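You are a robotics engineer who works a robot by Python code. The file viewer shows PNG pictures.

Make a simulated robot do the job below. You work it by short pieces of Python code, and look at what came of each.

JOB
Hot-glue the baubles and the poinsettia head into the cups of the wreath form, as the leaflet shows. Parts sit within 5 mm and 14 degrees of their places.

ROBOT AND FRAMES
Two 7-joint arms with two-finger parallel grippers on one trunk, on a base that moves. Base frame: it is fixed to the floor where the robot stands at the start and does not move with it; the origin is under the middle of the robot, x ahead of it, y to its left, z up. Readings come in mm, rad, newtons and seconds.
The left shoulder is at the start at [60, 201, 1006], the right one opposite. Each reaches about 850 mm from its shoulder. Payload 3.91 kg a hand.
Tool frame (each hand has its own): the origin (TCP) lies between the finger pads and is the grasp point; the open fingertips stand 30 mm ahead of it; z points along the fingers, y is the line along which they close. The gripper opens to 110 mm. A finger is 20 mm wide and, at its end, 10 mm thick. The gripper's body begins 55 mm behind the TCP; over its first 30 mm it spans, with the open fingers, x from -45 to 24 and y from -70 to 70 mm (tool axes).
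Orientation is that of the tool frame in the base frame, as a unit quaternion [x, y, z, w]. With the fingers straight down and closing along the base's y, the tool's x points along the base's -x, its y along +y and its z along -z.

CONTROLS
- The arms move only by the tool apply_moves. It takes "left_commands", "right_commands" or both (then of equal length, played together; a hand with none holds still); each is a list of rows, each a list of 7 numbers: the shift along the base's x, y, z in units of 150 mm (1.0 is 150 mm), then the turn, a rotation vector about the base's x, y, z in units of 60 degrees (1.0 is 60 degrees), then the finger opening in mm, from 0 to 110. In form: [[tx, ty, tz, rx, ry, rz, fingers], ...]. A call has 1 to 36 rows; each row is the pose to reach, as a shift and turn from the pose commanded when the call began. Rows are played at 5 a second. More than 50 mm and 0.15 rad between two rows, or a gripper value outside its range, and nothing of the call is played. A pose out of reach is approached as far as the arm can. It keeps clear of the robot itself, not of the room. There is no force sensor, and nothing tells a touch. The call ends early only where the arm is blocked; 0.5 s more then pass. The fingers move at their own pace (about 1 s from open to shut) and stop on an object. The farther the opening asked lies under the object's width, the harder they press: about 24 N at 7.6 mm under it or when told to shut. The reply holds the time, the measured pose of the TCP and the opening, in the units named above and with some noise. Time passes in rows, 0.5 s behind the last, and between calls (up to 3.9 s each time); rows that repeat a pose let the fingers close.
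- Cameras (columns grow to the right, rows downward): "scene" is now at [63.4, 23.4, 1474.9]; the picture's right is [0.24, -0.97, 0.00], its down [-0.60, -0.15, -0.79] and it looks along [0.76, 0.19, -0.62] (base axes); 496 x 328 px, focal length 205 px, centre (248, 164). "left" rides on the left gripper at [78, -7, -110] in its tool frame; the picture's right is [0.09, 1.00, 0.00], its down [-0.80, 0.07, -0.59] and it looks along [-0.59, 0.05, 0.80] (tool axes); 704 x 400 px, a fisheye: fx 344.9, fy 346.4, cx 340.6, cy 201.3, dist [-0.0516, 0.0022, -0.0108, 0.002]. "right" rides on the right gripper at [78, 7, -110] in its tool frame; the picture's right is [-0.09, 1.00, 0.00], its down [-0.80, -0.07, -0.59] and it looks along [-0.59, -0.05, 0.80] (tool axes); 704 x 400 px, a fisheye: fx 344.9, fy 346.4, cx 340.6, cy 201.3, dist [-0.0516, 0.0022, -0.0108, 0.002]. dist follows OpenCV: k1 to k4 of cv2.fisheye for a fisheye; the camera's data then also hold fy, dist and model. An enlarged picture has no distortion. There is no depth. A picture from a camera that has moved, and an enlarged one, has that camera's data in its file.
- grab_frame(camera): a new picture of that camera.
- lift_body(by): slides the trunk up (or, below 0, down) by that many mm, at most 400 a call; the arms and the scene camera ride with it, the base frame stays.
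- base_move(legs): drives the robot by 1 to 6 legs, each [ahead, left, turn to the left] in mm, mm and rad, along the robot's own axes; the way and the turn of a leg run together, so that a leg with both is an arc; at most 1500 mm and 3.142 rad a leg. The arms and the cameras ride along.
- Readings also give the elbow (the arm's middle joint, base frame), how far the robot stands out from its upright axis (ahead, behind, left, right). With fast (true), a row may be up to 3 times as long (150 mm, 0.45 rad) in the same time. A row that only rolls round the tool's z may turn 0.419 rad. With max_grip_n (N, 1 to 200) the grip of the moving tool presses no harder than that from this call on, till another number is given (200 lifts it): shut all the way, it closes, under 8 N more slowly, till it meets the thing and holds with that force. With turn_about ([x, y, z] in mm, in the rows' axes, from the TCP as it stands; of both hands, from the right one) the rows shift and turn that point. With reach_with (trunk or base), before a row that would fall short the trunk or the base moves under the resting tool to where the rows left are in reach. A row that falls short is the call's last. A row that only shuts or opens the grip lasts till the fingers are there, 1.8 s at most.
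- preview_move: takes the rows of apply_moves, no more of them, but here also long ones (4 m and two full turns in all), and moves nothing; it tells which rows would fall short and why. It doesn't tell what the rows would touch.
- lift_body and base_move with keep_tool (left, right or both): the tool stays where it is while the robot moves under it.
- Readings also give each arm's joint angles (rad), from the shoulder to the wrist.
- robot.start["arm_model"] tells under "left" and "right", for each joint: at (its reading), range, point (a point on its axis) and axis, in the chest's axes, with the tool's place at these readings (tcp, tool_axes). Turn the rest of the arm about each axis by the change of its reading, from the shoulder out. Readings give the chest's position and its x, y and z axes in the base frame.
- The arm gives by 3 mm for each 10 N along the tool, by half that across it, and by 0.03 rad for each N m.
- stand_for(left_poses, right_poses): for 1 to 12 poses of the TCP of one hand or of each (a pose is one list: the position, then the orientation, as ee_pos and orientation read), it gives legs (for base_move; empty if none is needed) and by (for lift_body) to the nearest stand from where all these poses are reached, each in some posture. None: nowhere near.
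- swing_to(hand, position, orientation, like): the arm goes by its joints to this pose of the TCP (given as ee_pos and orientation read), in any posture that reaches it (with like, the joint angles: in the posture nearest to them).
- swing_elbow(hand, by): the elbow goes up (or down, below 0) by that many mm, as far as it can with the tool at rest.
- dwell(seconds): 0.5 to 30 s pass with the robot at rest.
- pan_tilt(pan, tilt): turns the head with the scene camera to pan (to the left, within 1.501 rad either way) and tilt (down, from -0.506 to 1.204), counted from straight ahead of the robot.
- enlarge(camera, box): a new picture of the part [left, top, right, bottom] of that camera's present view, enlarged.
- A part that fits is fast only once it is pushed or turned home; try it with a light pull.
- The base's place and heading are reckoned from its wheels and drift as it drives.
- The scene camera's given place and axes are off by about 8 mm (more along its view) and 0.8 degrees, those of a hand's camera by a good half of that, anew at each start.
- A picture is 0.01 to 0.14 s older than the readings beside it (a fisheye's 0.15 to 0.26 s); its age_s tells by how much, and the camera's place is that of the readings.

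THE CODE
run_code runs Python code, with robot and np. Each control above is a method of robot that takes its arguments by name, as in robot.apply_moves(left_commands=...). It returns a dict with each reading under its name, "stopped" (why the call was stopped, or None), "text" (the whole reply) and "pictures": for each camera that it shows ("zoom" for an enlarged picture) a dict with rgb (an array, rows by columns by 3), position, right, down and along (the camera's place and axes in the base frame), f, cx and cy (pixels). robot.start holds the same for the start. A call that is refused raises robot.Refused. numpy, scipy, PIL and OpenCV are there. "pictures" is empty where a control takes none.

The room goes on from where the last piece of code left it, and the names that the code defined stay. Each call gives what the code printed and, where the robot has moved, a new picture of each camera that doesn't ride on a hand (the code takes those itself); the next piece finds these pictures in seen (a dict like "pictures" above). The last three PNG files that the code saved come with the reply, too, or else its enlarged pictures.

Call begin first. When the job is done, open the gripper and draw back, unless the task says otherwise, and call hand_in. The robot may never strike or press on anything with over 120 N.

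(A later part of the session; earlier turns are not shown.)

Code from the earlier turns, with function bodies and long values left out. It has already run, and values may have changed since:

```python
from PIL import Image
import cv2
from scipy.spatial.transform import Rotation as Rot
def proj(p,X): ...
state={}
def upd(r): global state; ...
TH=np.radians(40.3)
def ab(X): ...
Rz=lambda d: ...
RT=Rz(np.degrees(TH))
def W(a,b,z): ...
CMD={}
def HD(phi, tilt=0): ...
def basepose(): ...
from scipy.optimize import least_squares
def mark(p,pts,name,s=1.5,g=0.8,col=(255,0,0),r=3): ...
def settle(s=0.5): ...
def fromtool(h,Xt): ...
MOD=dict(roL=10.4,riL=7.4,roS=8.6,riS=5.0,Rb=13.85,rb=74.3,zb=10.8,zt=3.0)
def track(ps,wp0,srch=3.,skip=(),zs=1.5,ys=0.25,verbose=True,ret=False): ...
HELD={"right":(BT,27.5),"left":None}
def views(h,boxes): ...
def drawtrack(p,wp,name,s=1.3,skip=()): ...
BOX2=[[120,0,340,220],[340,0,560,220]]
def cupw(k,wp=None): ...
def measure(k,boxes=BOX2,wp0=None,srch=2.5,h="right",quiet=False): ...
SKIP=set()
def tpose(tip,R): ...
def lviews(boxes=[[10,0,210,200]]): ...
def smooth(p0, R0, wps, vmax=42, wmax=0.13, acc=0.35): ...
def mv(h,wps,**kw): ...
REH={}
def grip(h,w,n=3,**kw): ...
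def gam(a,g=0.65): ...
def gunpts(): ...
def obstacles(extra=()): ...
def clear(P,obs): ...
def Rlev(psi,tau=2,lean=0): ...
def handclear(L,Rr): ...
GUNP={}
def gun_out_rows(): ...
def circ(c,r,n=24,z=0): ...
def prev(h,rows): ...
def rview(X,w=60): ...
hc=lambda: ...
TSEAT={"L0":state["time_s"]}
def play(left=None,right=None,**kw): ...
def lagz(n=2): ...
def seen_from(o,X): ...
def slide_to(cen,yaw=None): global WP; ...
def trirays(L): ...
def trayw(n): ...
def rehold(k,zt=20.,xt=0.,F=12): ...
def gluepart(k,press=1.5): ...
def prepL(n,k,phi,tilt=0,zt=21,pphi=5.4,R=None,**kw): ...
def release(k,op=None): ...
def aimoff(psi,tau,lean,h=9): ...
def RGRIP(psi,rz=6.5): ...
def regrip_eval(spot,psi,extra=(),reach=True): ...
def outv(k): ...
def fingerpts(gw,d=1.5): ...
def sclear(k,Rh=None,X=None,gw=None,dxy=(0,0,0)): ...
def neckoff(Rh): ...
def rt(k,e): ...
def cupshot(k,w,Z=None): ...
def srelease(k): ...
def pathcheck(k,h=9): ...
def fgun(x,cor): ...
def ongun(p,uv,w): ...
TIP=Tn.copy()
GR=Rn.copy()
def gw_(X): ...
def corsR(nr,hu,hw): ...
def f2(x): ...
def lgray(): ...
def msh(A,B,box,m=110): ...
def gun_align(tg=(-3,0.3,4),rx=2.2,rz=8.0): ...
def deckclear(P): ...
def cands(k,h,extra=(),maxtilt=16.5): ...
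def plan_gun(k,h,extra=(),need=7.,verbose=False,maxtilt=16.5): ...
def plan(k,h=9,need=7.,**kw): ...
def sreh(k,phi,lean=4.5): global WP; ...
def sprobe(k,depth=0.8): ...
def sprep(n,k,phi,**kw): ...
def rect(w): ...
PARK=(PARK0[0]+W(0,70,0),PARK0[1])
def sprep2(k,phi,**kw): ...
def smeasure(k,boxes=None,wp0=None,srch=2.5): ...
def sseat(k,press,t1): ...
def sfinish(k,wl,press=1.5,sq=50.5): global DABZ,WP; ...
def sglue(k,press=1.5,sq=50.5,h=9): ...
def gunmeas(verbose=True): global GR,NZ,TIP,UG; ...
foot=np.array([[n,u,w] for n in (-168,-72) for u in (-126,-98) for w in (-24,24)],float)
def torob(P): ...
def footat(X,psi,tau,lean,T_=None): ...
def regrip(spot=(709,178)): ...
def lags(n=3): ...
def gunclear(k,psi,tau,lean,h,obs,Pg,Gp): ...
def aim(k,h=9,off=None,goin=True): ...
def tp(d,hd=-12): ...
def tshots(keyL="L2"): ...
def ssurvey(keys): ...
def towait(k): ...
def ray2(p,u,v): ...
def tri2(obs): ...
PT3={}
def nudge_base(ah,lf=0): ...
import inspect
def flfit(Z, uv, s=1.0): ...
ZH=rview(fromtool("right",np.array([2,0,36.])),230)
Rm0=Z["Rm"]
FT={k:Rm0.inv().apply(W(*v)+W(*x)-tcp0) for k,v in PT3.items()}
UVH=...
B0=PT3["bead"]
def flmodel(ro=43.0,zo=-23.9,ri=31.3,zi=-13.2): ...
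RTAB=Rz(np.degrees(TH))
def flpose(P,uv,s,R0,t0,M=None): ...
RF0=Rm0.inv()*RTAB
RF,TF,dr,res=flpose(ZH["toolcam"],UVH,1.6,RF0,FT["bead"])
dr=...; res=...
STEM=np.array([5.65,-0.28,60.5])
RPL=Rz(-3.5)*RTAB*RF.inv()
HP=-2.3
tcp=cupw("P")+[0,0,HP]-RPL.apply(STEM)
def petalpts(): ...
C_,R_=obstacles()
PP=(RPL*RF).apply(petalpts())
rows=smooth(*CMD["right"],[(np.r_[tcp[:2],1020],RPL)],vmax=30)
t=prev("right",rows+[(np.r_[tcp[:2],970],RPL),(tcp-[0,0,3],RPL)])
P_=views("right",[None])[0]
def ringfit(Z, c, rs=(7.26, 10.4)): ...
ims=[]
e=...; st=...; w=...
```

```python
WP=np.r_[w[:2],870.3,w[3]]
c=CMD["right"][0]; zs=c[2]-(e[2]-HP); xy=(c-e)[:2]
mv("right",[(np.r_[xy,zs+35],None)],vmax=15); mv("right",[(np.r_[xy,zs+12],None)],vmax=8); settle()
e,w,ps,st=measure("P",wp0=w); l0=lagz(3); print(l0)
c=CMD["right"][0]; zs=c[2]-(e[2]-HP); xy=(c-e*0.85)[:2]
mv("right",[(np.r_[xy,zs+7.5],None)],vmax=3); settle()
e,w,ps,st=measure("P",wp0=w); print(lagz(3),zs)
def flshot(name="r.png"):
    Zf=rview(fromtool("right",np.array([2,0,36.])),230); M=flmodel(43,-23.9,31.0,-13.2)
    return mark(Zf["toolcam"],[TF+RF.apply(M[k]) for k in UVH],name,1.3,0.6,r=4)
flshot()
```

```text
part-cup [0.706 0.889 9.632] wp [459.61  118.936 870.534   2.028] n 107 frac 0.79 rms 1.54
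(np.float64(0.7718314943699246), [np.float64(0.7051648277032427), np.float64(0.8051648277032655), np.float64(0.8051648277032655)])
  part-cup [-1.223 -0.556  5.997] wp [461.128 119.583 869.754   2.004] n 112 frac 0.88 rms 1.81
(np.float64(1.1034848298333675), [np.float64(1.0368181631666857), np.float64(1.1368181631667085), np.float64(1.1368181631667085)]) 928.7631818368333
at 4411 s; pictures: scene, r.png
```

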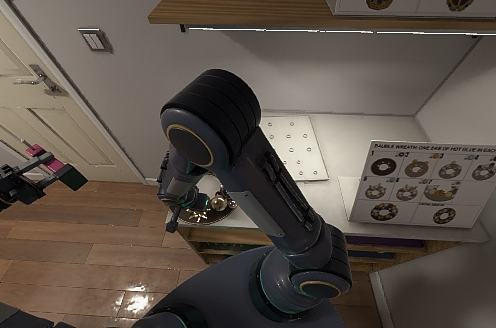

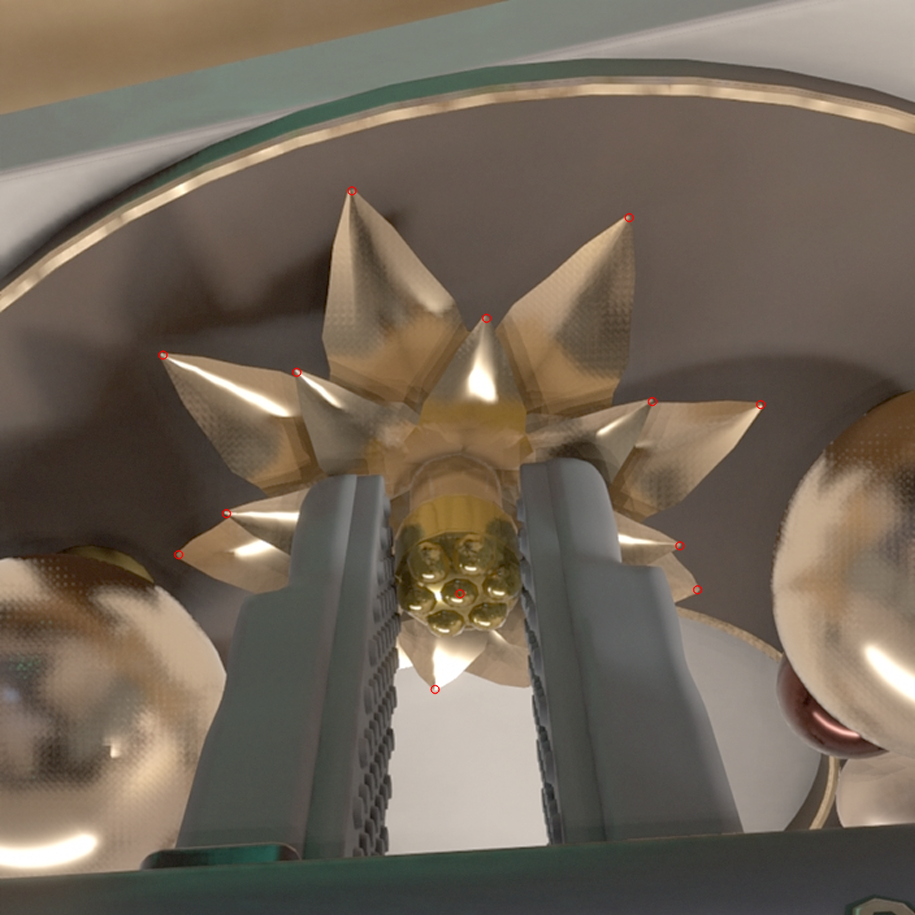

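```python
for bx in (BOX2,BOX2,[[100,60,300,260],[390,60,590,260]],[[100,60,300,260],[390,60,590,260]],[[60,100,300,340],[390,60,630,300]]):
    e,w_,ps,st=measure("P",bx,wp0=w)
print(lags(3))
P_=views("right",[None])[0]; drawtrack(P_,w,"r.png",1.5); print(MOD)
```

```text
part-cup [-1.093 -0.516  5.972] wp [461.003 119.492 869.778   1.974] n 109 frac 0.86 rms 1.68
  part-cup [-1.1   -0.523  5.992] wp [461.01  119.509 869.759   1.979] n 108 frac 0.85 rms 1.74
  part-cup [-1.001 -0.429  5.811] wp [460.911 119.412 869.94    1.978] n 120 frac 0.90 rms 1.75
  part-cup [-1.048 -0.437  5.84 ] wp [460.958 119.414 869.911   1.975] n 116 frac 0.87 rms 1.71
  part-cup [-0.977 -0.331  5.877] wp [460.887 119.315 869.874   1.978] n 106 frac 0.80 rms 1.52
[[-0.1  1.   0.5]
 [-3.7 -0.2  1.1]]
{'roL': np.float64(10.334819644629096), 'riL': np.float64(7.256559650692028), 'roS': np.float64(8.147169087647423), 'riS': np.float64(5.071250848149509), 'Rb': np.float64(13.893307200339775), 'rb': np.float64(73.96565283012386), 'zb': np.float64(11.253995389769871), 'zt': 3.0}
at 4412 s; pictures: scene, r.png
```

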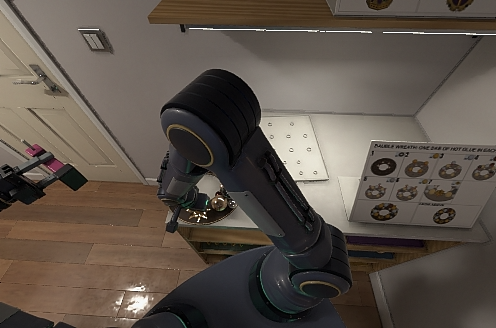

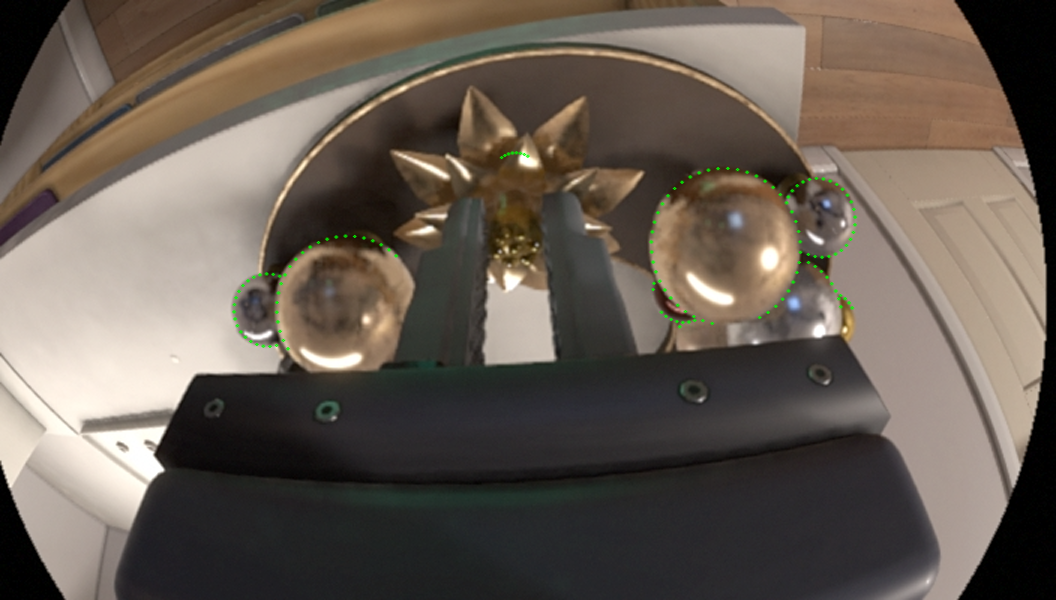

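```python
BP2=[[100,60,300,260],[390,60,590,260]]
def pmeas(w0,srch=2.5,bx=BP2):
    ps=views("right",bx); w,obs,fr,n,rms=track(ps,w0,srch=srch,verbose=False,ret=True,skip=("P",))
    e=CMD["right"][0]+ps[0]["Rm"].apply(STEM)-cupw("P",w); return e,w,(n,round(fr,2),round(rms,2))
e,w,st=pmeas(w); c=CMD["right"][0]; zs=c[2]-(e[2]-HP); xy=(c-e*0.6)[:2]; print(ab(e),st,zs)
for z in (6.5,3.5,1.0):
    play(right=[(np.r_[xy,zs+z],RPL)]); settle(); e,w,st=pmeas(w); lg=lagz(2)[0]; print(z,ab(e),w,st,"lag %.1f"%lg)
    if lg>2.6: break
flshot();
```

```text
[-1.026 -0.438  5.82 ] (115, 0.86, np.float64(1.69)) 928.1431034275449
6.5 [-0.477 -0.121  4.141] [460.93  119.549 869.983   2.016] (106, 0.83, np.float64(1.62)) lag 0.5
3.5 [-0.382 -0.251  0.589] [460.899 119.639 870.541   2.027] (96, 0.83, np.float64(1.64)) lag 0.2
1.0 [ 0.318  0.085 -1.488] [460.227 119.332 870.12    2.001] (92, 0.84, np.float64(1.59)) lag 1.6
at 4417 s; pictures: scene, r.png
```

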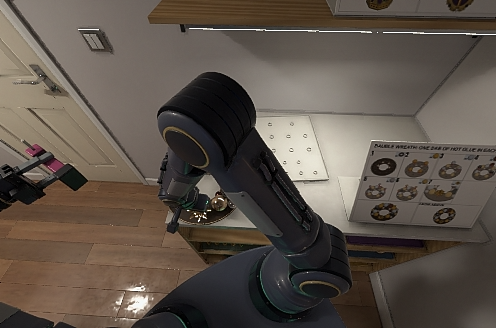

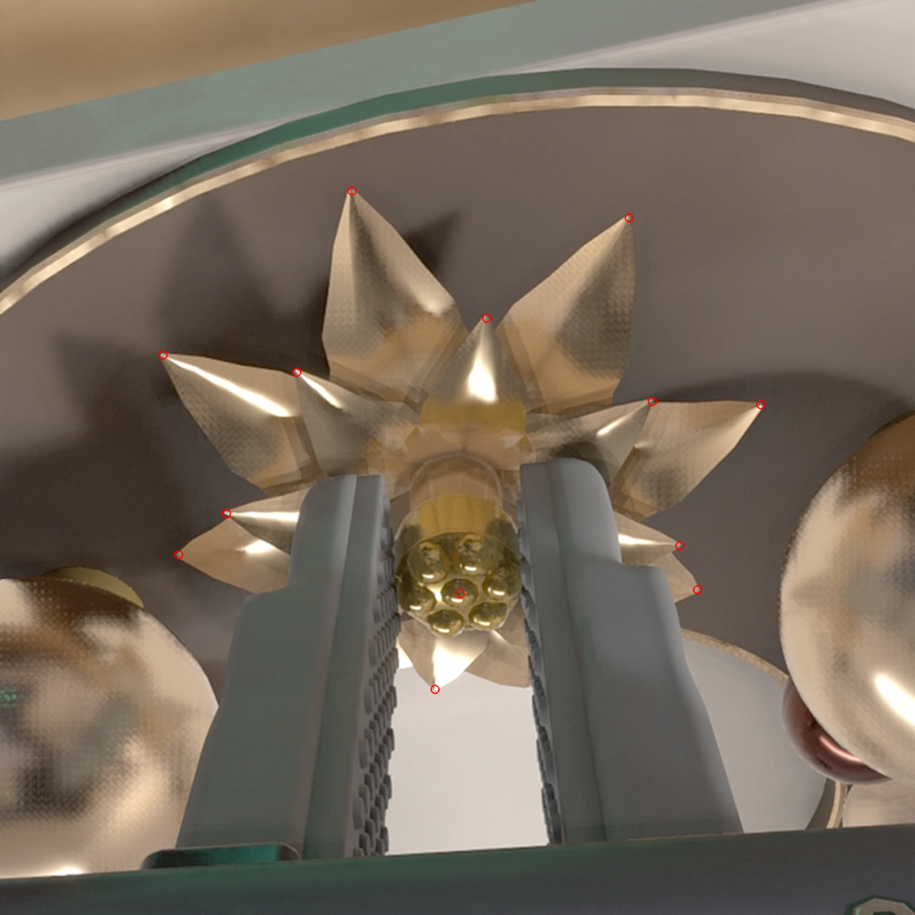

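```python
for z in (-0.3,-1.5):
    play(right=[(np.r_[xy,zs+z],RPL)]); settle(); e,w,st=pmeas(w); lg=lagz(2)[0]; print(z,ab(e),w,st,"lag %.1f"%lg)
a1=flshot(None); XY0=xy.copy(); ZS0=zs
mv("right",[(np.r_[xy,zs+11],None)],vmax=4); xy2=xy+W(0,-4,0)[:2]; mv("right",[(np.r_[xy2,zs+11],None)],vmax=4)
for z in (8,6.5,5,3.8):
    play(right=[(np.r_[xy2,zs+z],RPL)]); settle(); e,w,st=pmeas(w); lg=lagz(2)[0]; print("side",z,ab(e),w,st,"lag %.1f"%lg)
    if lg>2.6: break
a2=flshot(None)
mv("right",[(np.r_[xy2,zs+12],None),(np.r_[xy,zs+21],None)],vmax=5)
Image.fromarray(np.hstack([a1,a2])).resize((1300,650)).save("r.png")
```

```text
-0.3 [-0.065  0.33  -2.031] [460.617 118.985 869.364   2.047] (93, 0.87, np.float64(1.72)) lag 2.4
-1.5 [-0.181  0.302 -1.93 ] [460.873 119.285 868.077   2.093] (93, 0.87, np.float64(1.6)) lag 2.4
side 8 [-0.025 -4.845  5.75 ] [460.524 120.261 869.878   2.047] (119, 0.86, np.float64(1.61)) lag 0.6
side 6.5 [ 0.069 -4.407  4.07 ] [460.443 119.722 870.059   1.991] (108, 0.81, np.float64(1.49)) lag 0.6
side 5 [-0.306 -4.251  3.492] [460.781 119.459 869.133   1.908] (115, 0.87, np.float64(1.63)) lag 1.9
side 3.8 [-0.245 -4.174  3.391] [460.761 119.502 868.039   1.974] (106, 0.8, np.float64(1.53)) lag 3.1
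at 4430 s; pictures: scene, r.png
```

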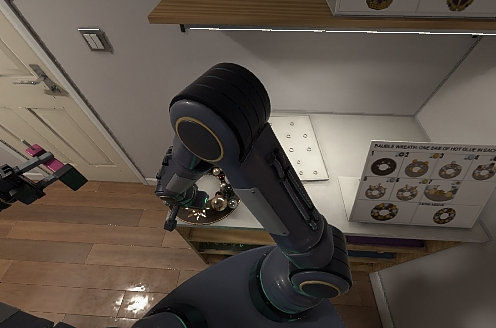

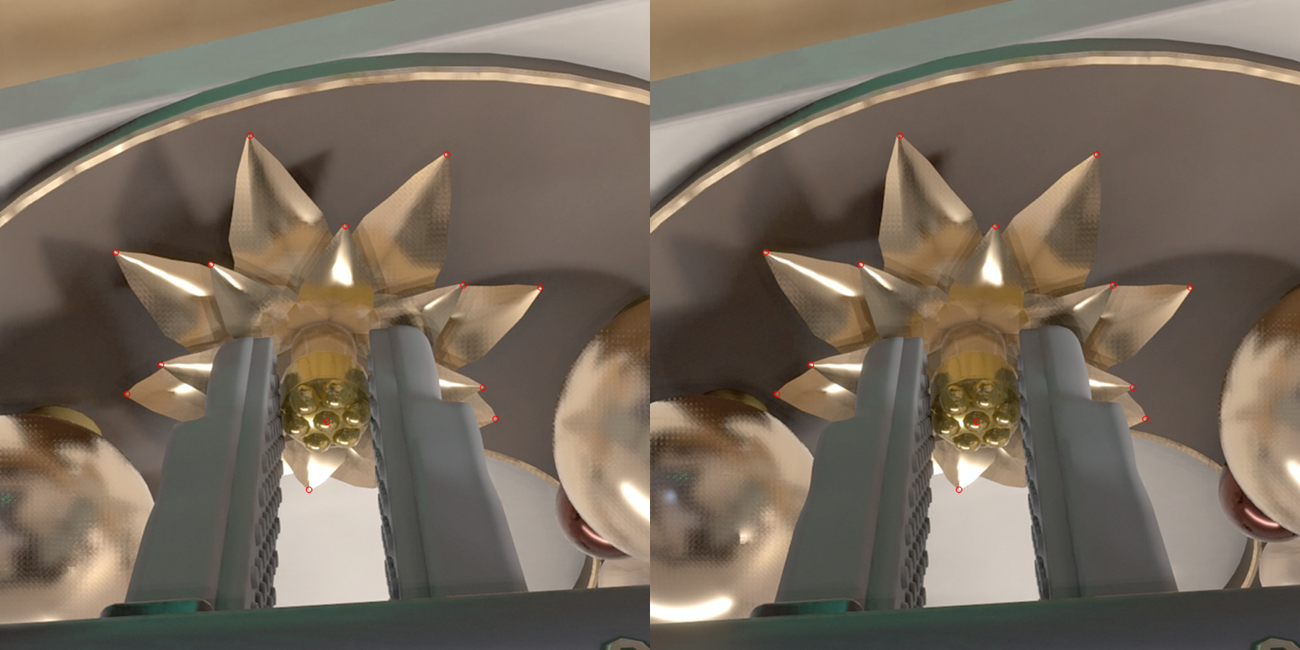

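```python
settle(); e,w,st=pmeas(np.r_[w[:2],870,w[3]]); print(ab(e),w,st)
HP=-2.0
REH["P"]=dict(hov=np.r_[XY0,1015],R=RPL,z=ZS0,H=HP,pre=21,first=(0,0)); WP=np.r_[460.5,119.4,870.3,2.0]
mv("right",[(np.r_[XY0,1010],None)],vmax=15)
bp=basepose(); gunmeas(); print(hc(),SKIP)
cs=cands("P",9); cs.sort(key=lambda c:-min(c[3],9)*10+c[5]); 
for c_ in cs[:12]: print(np.round(c_,1))
print(plan_gun("P",9,need=8.,maxtilt=12))
```

```text
[-0.16   0.239 18.048] [460.636 118.987 870.577   1.927] (124, 0.8, np.float64(1.48))
 gun tip [  80.552 -108.394   -1.088] rot [1.7 5.6 7. ] res 0.73 w 56.0
[ 1.174 -1.486  9.357] set()
[-80.    3.   14.    9.2   6.   14.3]
[-80.    0.   16.    9.7   3.   16. ]
[-70.    3.   16.    9.6   6.   16.3]
[-80.   -3.   16.    9.8   0.   16.3]
[-80.    3.   16.    9.6   6.   16.3]
[-80.    0.   14.    8.3   4.   14. ]
[-70.    3.   14.    7.3   6.   14.3]
[-70.    0.   16.    7.4   3.   16. ]
[-80.   -3.   14.    7.2   2.   14.3]
[-70.    6.   14.    6.9   9.   15.2]
[-80.    6.   14.    6.9   9.   15.2]
[-60.    6.   14.    6.2   9.   15.2]
 nozzle off vertical 5 skipped 0 (-80, 0, 12, 4.8)
at 4432 s; pictures: scene, 6183_zoom.png, 6184_zoom.png, 6186_zoom.png
```

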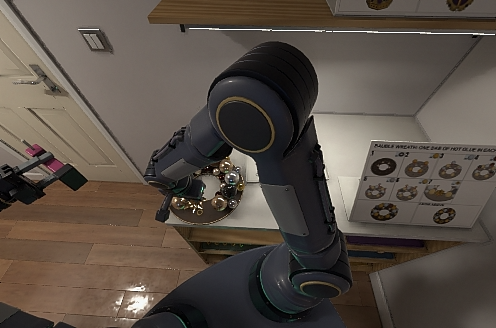

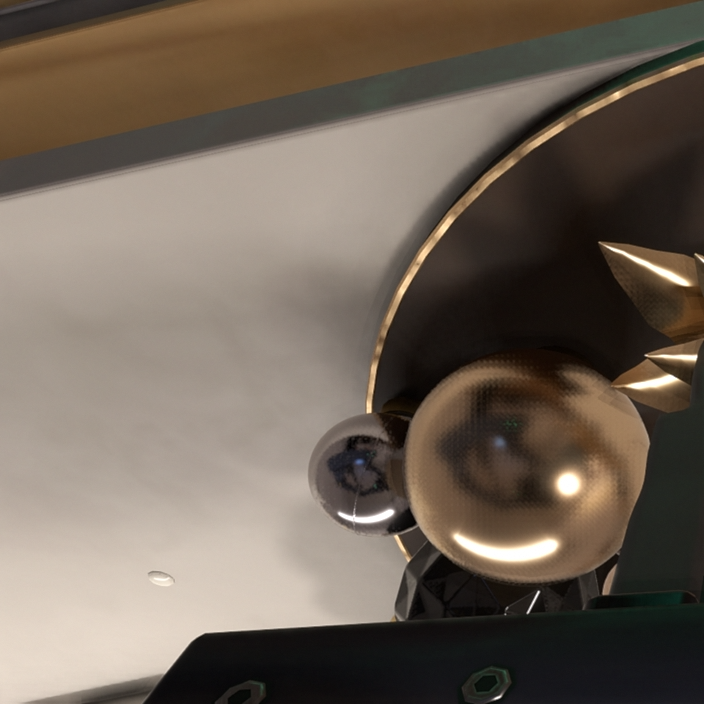

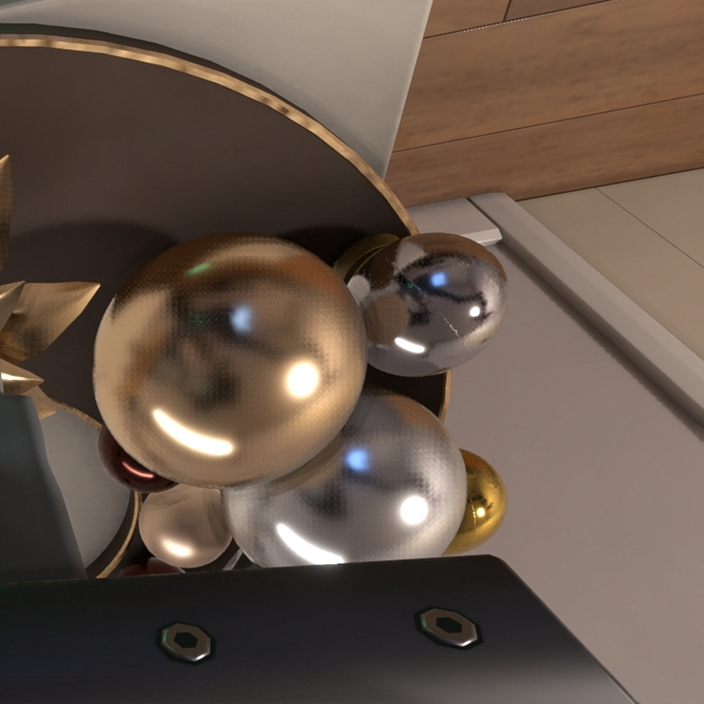

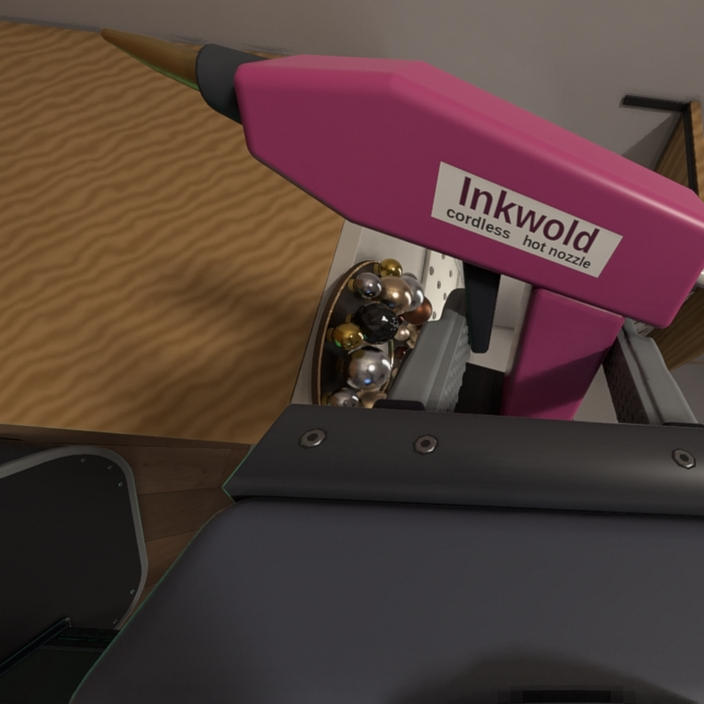

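```python
obs=obstacles(); Pg=gunpts()
def gparts(k,psi,tau,lean,h=9):
    o=aimoff(psi,tau,lean,h); tg=cupw(k)+W(o[0],o[1],h); P_,R_=tpose(tg,Rlev(psi,tau,lean)); P=R_.apply(Pg)+P_
    F=torob(R_.apply(foot@GR.T+TIP)+P_); return [round(float(v),1) for v in (clear(P,obs),deckclear(P)-8,F[:,0].min()-202)]
for psi in (-20,-40,-50,-60,-70,-80):
    print(psi,[( (tau,lean),gparts("P",psi,tau,lean)) for tau,lean in [(0,0),(0,8),(3,12),(0,14),(6,10)]])
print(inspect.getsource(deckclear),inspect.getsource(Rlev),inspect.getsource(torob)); print(GUNP)
Image.new("RGB",(8,8)).save("r.png")
```

```text
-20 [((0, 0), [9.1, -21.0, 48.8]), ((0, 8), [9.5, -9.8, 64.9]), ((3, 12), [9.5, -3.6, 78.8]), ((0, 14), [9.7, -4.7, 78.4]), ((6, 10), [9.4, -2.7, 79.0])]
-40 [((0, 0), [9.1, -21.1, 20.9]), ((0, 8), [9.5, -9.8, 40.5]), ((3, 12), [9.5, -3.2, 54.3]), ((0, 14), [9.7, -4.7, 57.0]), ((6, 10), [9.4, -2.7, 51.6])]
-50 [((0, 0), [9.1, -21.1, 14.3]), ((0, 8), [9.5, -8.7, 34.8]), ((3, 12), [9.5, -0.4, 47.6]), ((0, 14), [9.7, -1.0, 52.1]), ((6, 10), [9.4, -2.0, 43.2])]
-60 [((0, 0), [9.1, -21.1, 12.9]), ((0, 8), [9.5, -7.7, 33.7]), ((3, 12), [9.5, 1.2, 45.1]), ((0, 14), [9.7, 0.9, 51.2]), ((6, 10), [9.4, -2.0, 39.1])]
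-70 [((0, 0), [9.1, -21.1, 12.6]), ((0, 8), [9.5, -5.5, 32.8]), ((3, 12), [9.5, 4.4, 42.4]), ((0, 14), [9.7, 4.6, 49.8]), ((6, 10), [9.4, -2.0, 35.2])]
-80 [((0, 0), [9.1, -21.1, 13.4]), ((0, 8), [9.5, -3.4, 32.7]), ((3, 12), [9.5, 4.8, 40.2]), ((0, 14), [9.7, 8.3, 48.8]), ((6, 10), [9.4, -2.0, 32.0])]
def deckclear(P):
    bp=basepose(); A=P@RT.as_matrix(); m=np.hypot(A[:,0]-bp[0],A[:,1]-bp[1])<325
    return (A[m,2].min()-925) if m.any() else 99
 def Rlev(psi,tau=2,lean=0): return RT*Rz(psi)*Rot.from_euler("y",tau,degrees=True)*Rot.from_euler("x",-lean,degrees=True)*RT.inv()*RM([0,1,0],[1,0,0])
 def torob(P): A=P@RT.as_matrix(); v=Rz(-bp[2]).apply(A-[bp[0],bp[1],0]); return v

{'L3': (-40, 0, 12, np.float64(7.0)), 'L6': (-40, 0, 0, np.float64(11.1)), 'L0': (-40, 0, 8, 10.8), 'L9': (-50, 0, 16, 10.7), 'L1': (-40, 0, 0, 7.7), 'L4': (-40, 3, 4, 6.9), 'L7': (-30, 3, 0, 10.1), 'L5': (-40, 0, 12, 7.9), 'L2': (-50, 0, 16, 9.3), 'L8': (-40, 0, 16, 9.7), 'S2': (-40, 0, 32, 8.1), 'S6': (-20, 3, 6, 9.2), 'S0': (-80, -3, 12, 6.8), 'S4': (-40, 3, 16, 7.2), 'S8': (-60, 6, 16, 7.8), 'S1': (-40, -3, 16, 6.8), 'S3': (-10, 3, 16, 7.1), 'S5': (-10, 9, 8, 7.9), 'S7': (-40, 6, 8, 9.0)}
at 4432 s; pictures: r.png
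```

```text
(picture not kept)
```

```python
for db in [(0,0),(-40,0),(-70,0),(-100,0),(-60,-35),(-40,-60)]:
    B=np.array([12+db[0],-74.7+db[1]]); out=[]
    for psi,tau,lean in [(-40,0,0),(-40,0,6),(-50,0,6),(-60,0,6),(-40,0,10),(-60,0,10)]:
        o=aimoff(psi,tau,lean,9); tg=cupw("P")+W(o[0],o[1],9); P_,R_=tpose(tg,Rlev(psi,tau,lean)); A=(R_.apply(Pg)+P_)@RT.as_matrix(); d=np.hypot(A[:,0]-B[0],A[:,1]-B[1]); lo=A[:,2]<933
        out.append(round(d[lo].min()))
    print(db,out)
print(ab(PARK[0]))
Image.new("RGB",(8,8)).save("r.png")
```

```text
(0, 0) [234, 240, 249, 247, 267, 296]
(-40, 0) [262, 268, 285, 282, 295, 328]
(-70, 0) [285, 290, 312, 309, 317, 353]
(-100, 0) [309, 314, 335, 337, 341, 379]
(-60, -35) [301, 306, 318, 317, 334, 365]
(-40, -60) [306, 312, 313, 314, 339, 366]
[ 360.527  511.14  1095.742]
at 4432 s; pictures: r.png
```

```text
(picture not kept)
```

```python
PARK_OLD=PARK; print(type(PARK))
nudge_base(-86,51); bp=basepose(); print(ab(CMD["left"][0]),ab(CMD["right"][0]),state["left_grip_width"],state["right_grip_width"])
PARK=(CMD["left"][0].copy()+W(40,0,0),PARK_OLD[1]); print(prev("left",[PARK]))
rows=smooth(*CMD["right"],[(np.r_[XY0,1015],RPL)],vmax=30); t=prev("right",rows+[(np.r_[XY0,960],RPL),(np.r_[XY0,925],RPL)]); assert t.startswith("every"),t
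play(right=rows); settle()
e,w,st=pmeas(WP,6,BOX2); e,w,st=pmeas(w,3,BOX2); print(ab(e),w,st,lags(2)); c=cupw("P",w); Zc=rview(c,70); print(ringfit(Zc,c))
flshot();
```

```text
<class 'tuple'>
stopped None
base [-90.843 -68.659  30.786] lags [[-0.2, 1.0, 0.5], [-3.2, 0.3, 1.2]] [[2.6, -5.8, -0.3], [-1.5, -7.2, 1.2]] turn 0.11459155902616475
[ 258.778  510.769 1095.742] [ 244.121  115.264 1010.   ] 56.0 16.1
every row is in reach
[ 1.078 -0.721 84.117] [459.278 120.141 870.356   2.061] (179, 0.72, np.float64(1.59)) [[ 0.4  1.3 -0.3]
 [-2.7  0.2 -1.3]]
[1.9 0.1 0.1]
at 4441 s; pictures: scene, r.png
```

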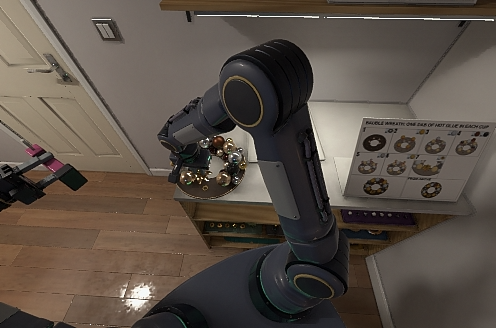

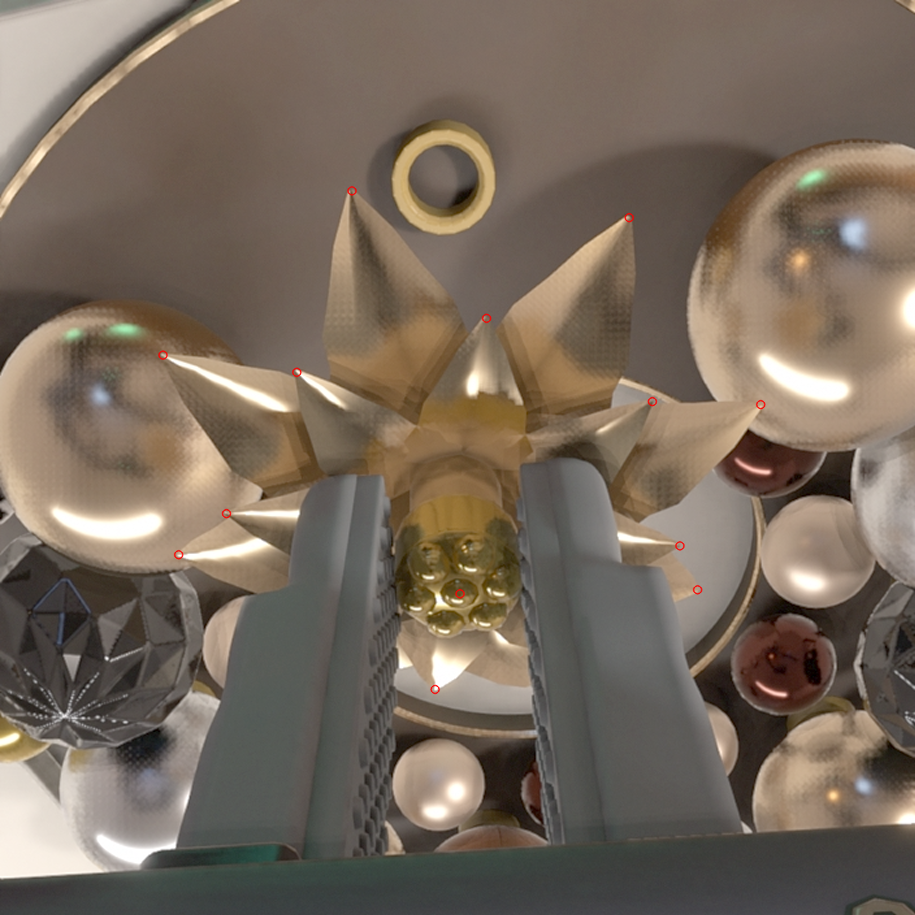

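```python
WP=np.r_[w[:2],870.3,w[3]]; c=CMD["right"][0]; r=REH["P"]; r["hov"]=np.r_[(c-e)[:2],1015]; r["z"]=c[2]-(e[2]-HP); r["pre"]=16
GUNP["P"]=plan_gun("P",9,need=9.,maxtilt=12); print(GUNP["P"],gparts("P",*GUNP["P"][:3]))
def pwait():
    r=REH["P"]; a=np.radians(-65); X=np.r_[r["hov"][:2],1015]+W(225*np.cos(a),225*np.sin(a),0); c=CMD["right"][0]
    rows=smooth(*CMD["right"],[(np.r_[c[:2],1015],None)],vmax=20); play(right=rows); mv("right",[(X,None)],vmax=30)
def prows(dl):
    r=REH["P"]; A=smooth(*CMD["right"],[(r["hov"],r["R"])],vmax=47,acc=0.45); B=smooth(r["hov"],r["R"],[(np.r_[r["hov"][:2],r["z"]+r["pre"]],None)],vmax=30,acc=0.5)
    return [tuple(CMD["right"])]*dl+A+B
def pseat(press,t1):
    r=REH["P"]; H=r["H"]; Rh=r["R"]
    settle(); e,w,st=pmeas(WP,3.5); print("  pre",ab(e),st)
    if st[0]<40 or np.hypot(*e[:2])>6: raise RuntimeError("lost track")
    c=CMD["right"][0]; zs=c[2]-(e[2]-H); xy=(c-e*0.7)[:2]; play(right=[(np.r_[xy,zs+z],Rh) for z in (11,7.4)])
    for i,t in enumerate([(0,0),(0,0),(0.8,0),(0,0.8),(0,-0.8),(-0.8,0)]):
        settle(); e,w_,st=pmeas(np.r_[w[:2],870.5,w[3]]); d=e-W(t[0],t[1],0); d[2]=0; print("  rim",ab(e),st); c=CMD["right"][0]
        if st[0]>=40 and np.hypot(*e[:2])<2.5 and abs(e[2]-H-7.4)<2: w=w_; xy=(c-d*0.6)[:2] if np.linalg.norm(d)>0.45 else c[:2]; zs=c[2]-(e[2]-H)
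        else: xy=(c+W(t[0],t[1],0))[:2]
        play(right=[(np.r_[xy,zs+z],Rh) for z in (6.4,3.5,0.5,-press)]); t2=state["time_s"]; settle(); lg,v=lagz(1)
        e2,w2,st=pmeas(np.r_[w[:2],w[2]-press,w[3]],4); print("  try",t,"lag %.1f"%lg,ab(e2),st,"at %.1f s"%(t2-t1))
        if e2[2]-H<2.2: return e2,w2
        play(right=[(np.r_[xy,zs+z],Rh) for z in (3,7.4)])
    mv("right",[(np.r_[xy,zs+40],Rh)],vmax=8); raise RuntimeError("not seated")
pwait(); print(pathcheck("P"))
t1=state["time_s"]; Rr=prows(3); print(len(Rr)); play(right=Rr); e2,w2=pseat(1.0,t1)
flshot();
c=CMD["right"][0]; mv("right",[(c+[0,0,12],None)],vmax=4); pwait()
```

```text
nozzle off vertical 9 skipped 0 (-50, 0, 8, 9.5) [9.5, 91.0, 119.2]
 path in [ 9.5 99.  99. ] out [16.7 99.  99. ]
9.5
14
  pre [ 0.013  0.01  13.796] (118, 0.79, np.float64(1.42))
  rim [-0.086 -0.339  5.541] (115, 0.86, np.float64(1.48))
  try (0, 0) lag 1.1 [ 0.081 -0.364 -2.183] (89, 0.82, np.float64(1.63)) at 5.9 s
at 4456 s; pictures: scene, r.png
```

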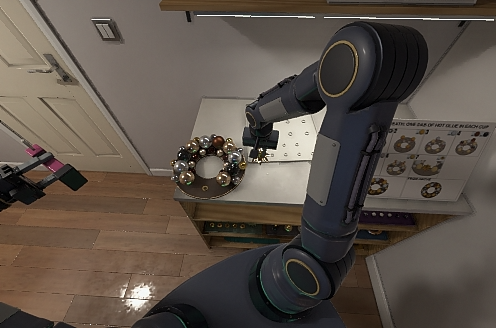

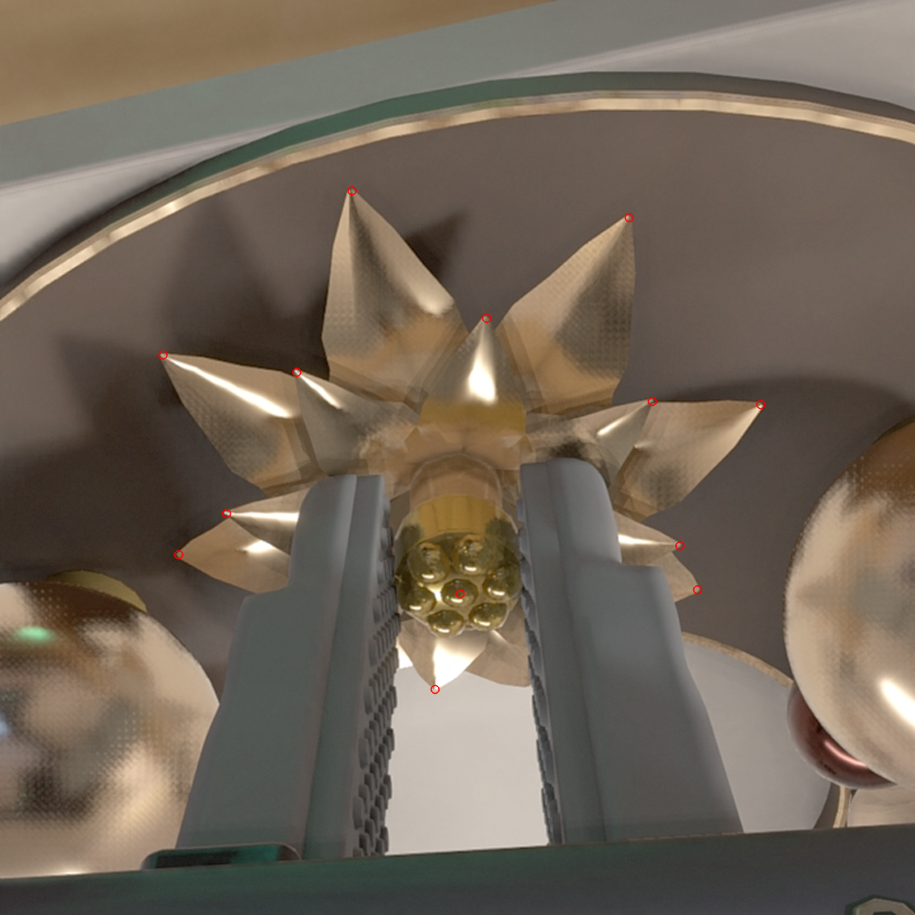

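```python
h0=hc().copy(); p,wl=aim("P",h=9); print(h0,hc(),state["left_grip_width"])
L=gun_out_rows()
for dl in range(3,10): print(dl,round(handclear([l[:2] for l in L],prows(dl))),end="; ")
drawtrack(p,wl,"l.png",1.2)
```

```text
gun tip [  81.719 -107.805    0.401] rot [1.5 4.6 7.5] res 0.74 w 56.0
 tip-aim [ 2.8  1.4 38.9] wl [456.4 118.  868.5   1.9] 172 0.79 1.64 lag [0.  1.3 0.1] [  81.7 -107.8    0.4]
 tip-aim [-0.2 -0.6  8.2] wl [456.8 118.6 869.4   1.8] 153 0.79 1.79 lag [0.7 0.2 0.3] [  81.7 -107.8    0.4]
[ 1.174 -1.486  9.357] [ 1.235 -1.589  9.326] 56.0
3 77; 4 77; 5 77; 6 77; 7 77; 8 77; 9 77;
at 4462 s; pictures: scene, l.png
```

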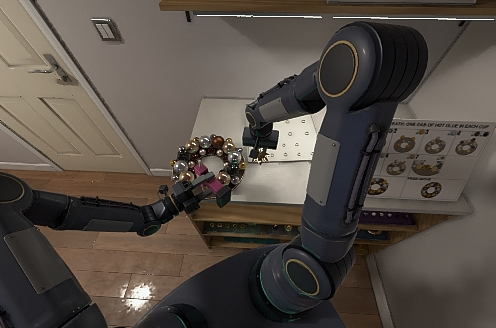

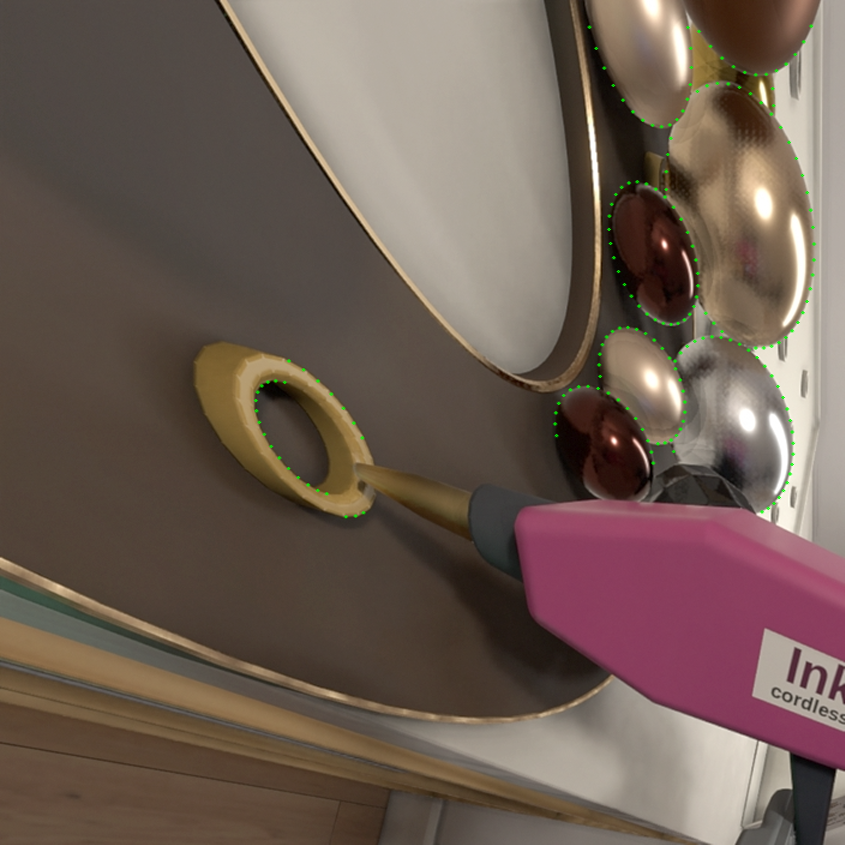

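```python
k="P"; L=gun_out_rows(); Rr=prows(3); cl=handclear([l[:2] for l in L],Rr); assert cl>50
P=lviews([None])[0]; u,v=proj(P,cupw(k,wl)); l,t=int(np.clip(u-32,0,640)),int(np.clip(v-35,0,330)); box=[l,t,l+70,t+70]; d0=lviews([box])[0]; w0=state["left_grip_width"]
w1=grip("left",50.5,2); t1=state["time_s"]; d1=lviews([box])[0]; print(" squeeze w",w0,w1,len(L),len(Rr))
Image.fromarray(np.hstack([gam(d0["rgb"]),gam(d1["rgb"])])).resize((1056,528)).save("dab.png")
play(left=L,right=Rr)
e2,w2=pseat(1.5,t1); a1=flshot(None)
grip("right",25,3); HELD["right"]=None; c=CMD["right"][0]; TSEAT["P"]=state["time_s"]; a2=flshot(None)
mv("right",[(c+[0,0,22],None)],vmax=8); mv("right",[(np.r_[c[:2],1000],None)],vmax=25); settle()
Image.fromarray(np.hstack([a1,a2])).resize((1300,650)).save("r.png")
gunmeas(); print(hc())
```

```text
squeeze w 56.0 53.0 14 14
  pre [-0.533 -0.439 13.701] (128, 0.84, np.float64(1.57))
  rim [0.212 0.151 6.23 ] (117, 0.85, np.float64(1.47))
  try (0, 0) lag 1.7 [-0.463  0.408 -2.254] (89, 0.84, np.float64(1.66)) at 6.8 s
 gun tip [  81.47  -108.528   -1.189] rot [2.2 5.5 6.9] res 0.74 w 55.9
[ 2.2   -1.613  9.984]
at 4475 s; pictures: scene, dab.png, r.png
```

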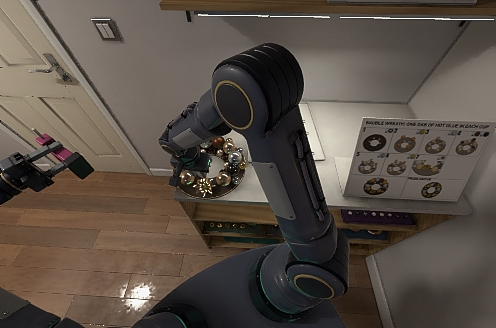

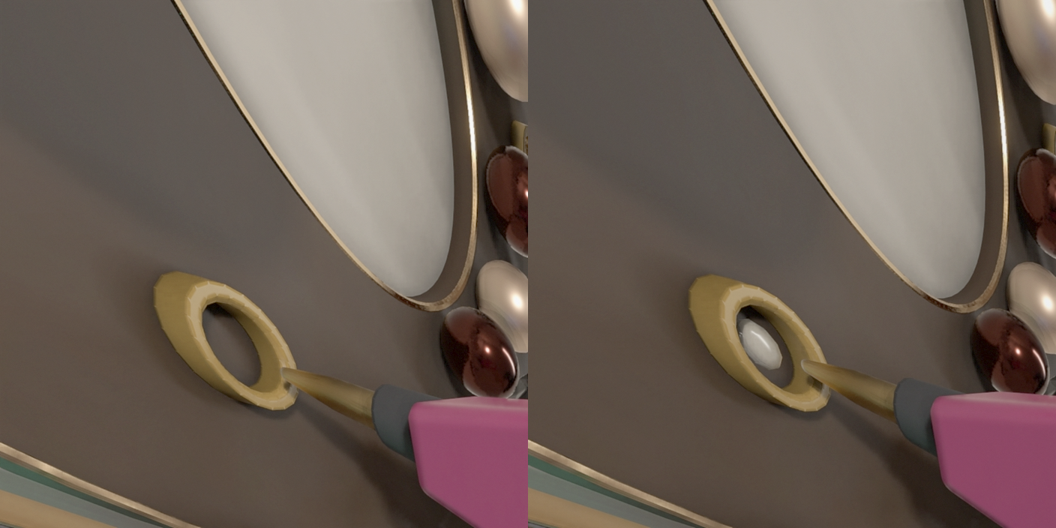

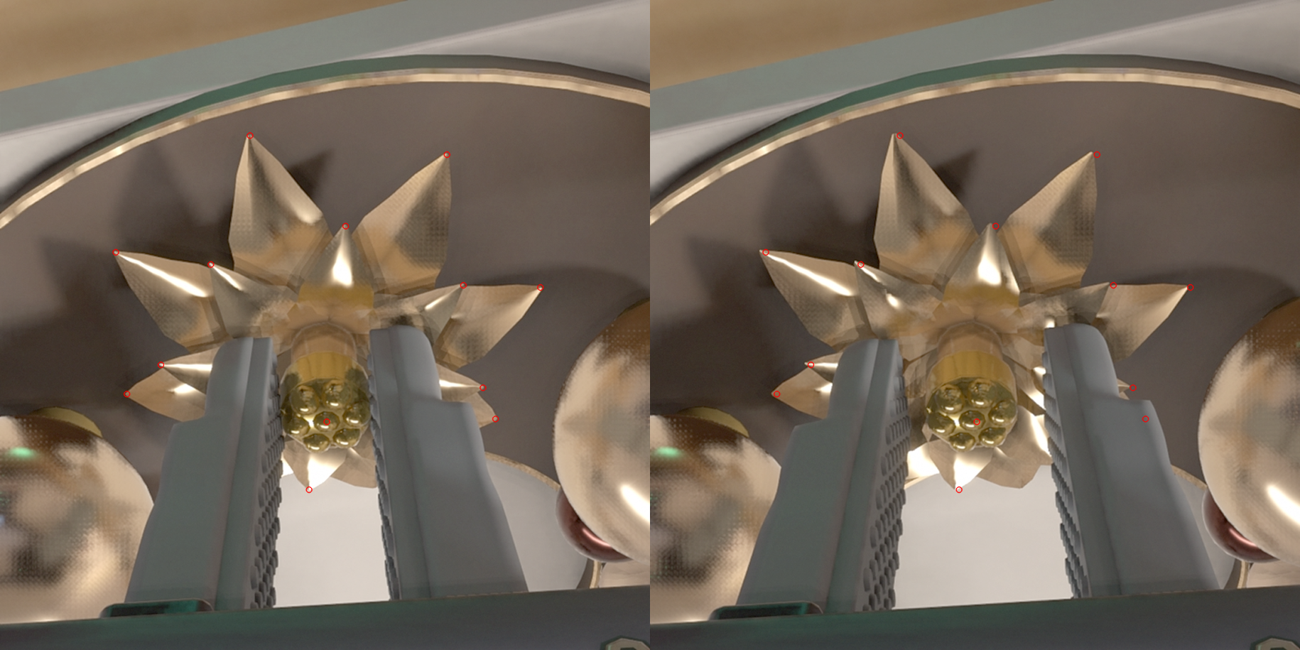

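```python
upd(robot.dwell(seconds=30))
c=CMD["right"][0]; 
play(right=[(p,r,70) for p,r in smooth(*CMD["right"],[(np.r_[(c+W(20,0,0))[:2],1005],HD(0,10))],vmax=20)]); settle()
ps=views("right",BOX2); w=track(ps,WP,srch=3,skip=("P",)); WP=np.r_[w[:2],870.3,w[3]]; WF=w.copy()
M=flmodel(43,-23.9,31.0,-13.2); RFW=RPL*RF; TFW=cupw("P",w)+[0,0,HP+42.4]
ZF=rview(TFW-[0,0,20],190); mark(ZF,[TFW+RFW.apply(v) for v in M.values()],"r.png",1.5,0.6,r=4)
```

```text
track [459.859 119.379 871.034   2.155] n 259/327 rms 1.68
at 4506 s; pictures: scene, r.png
```

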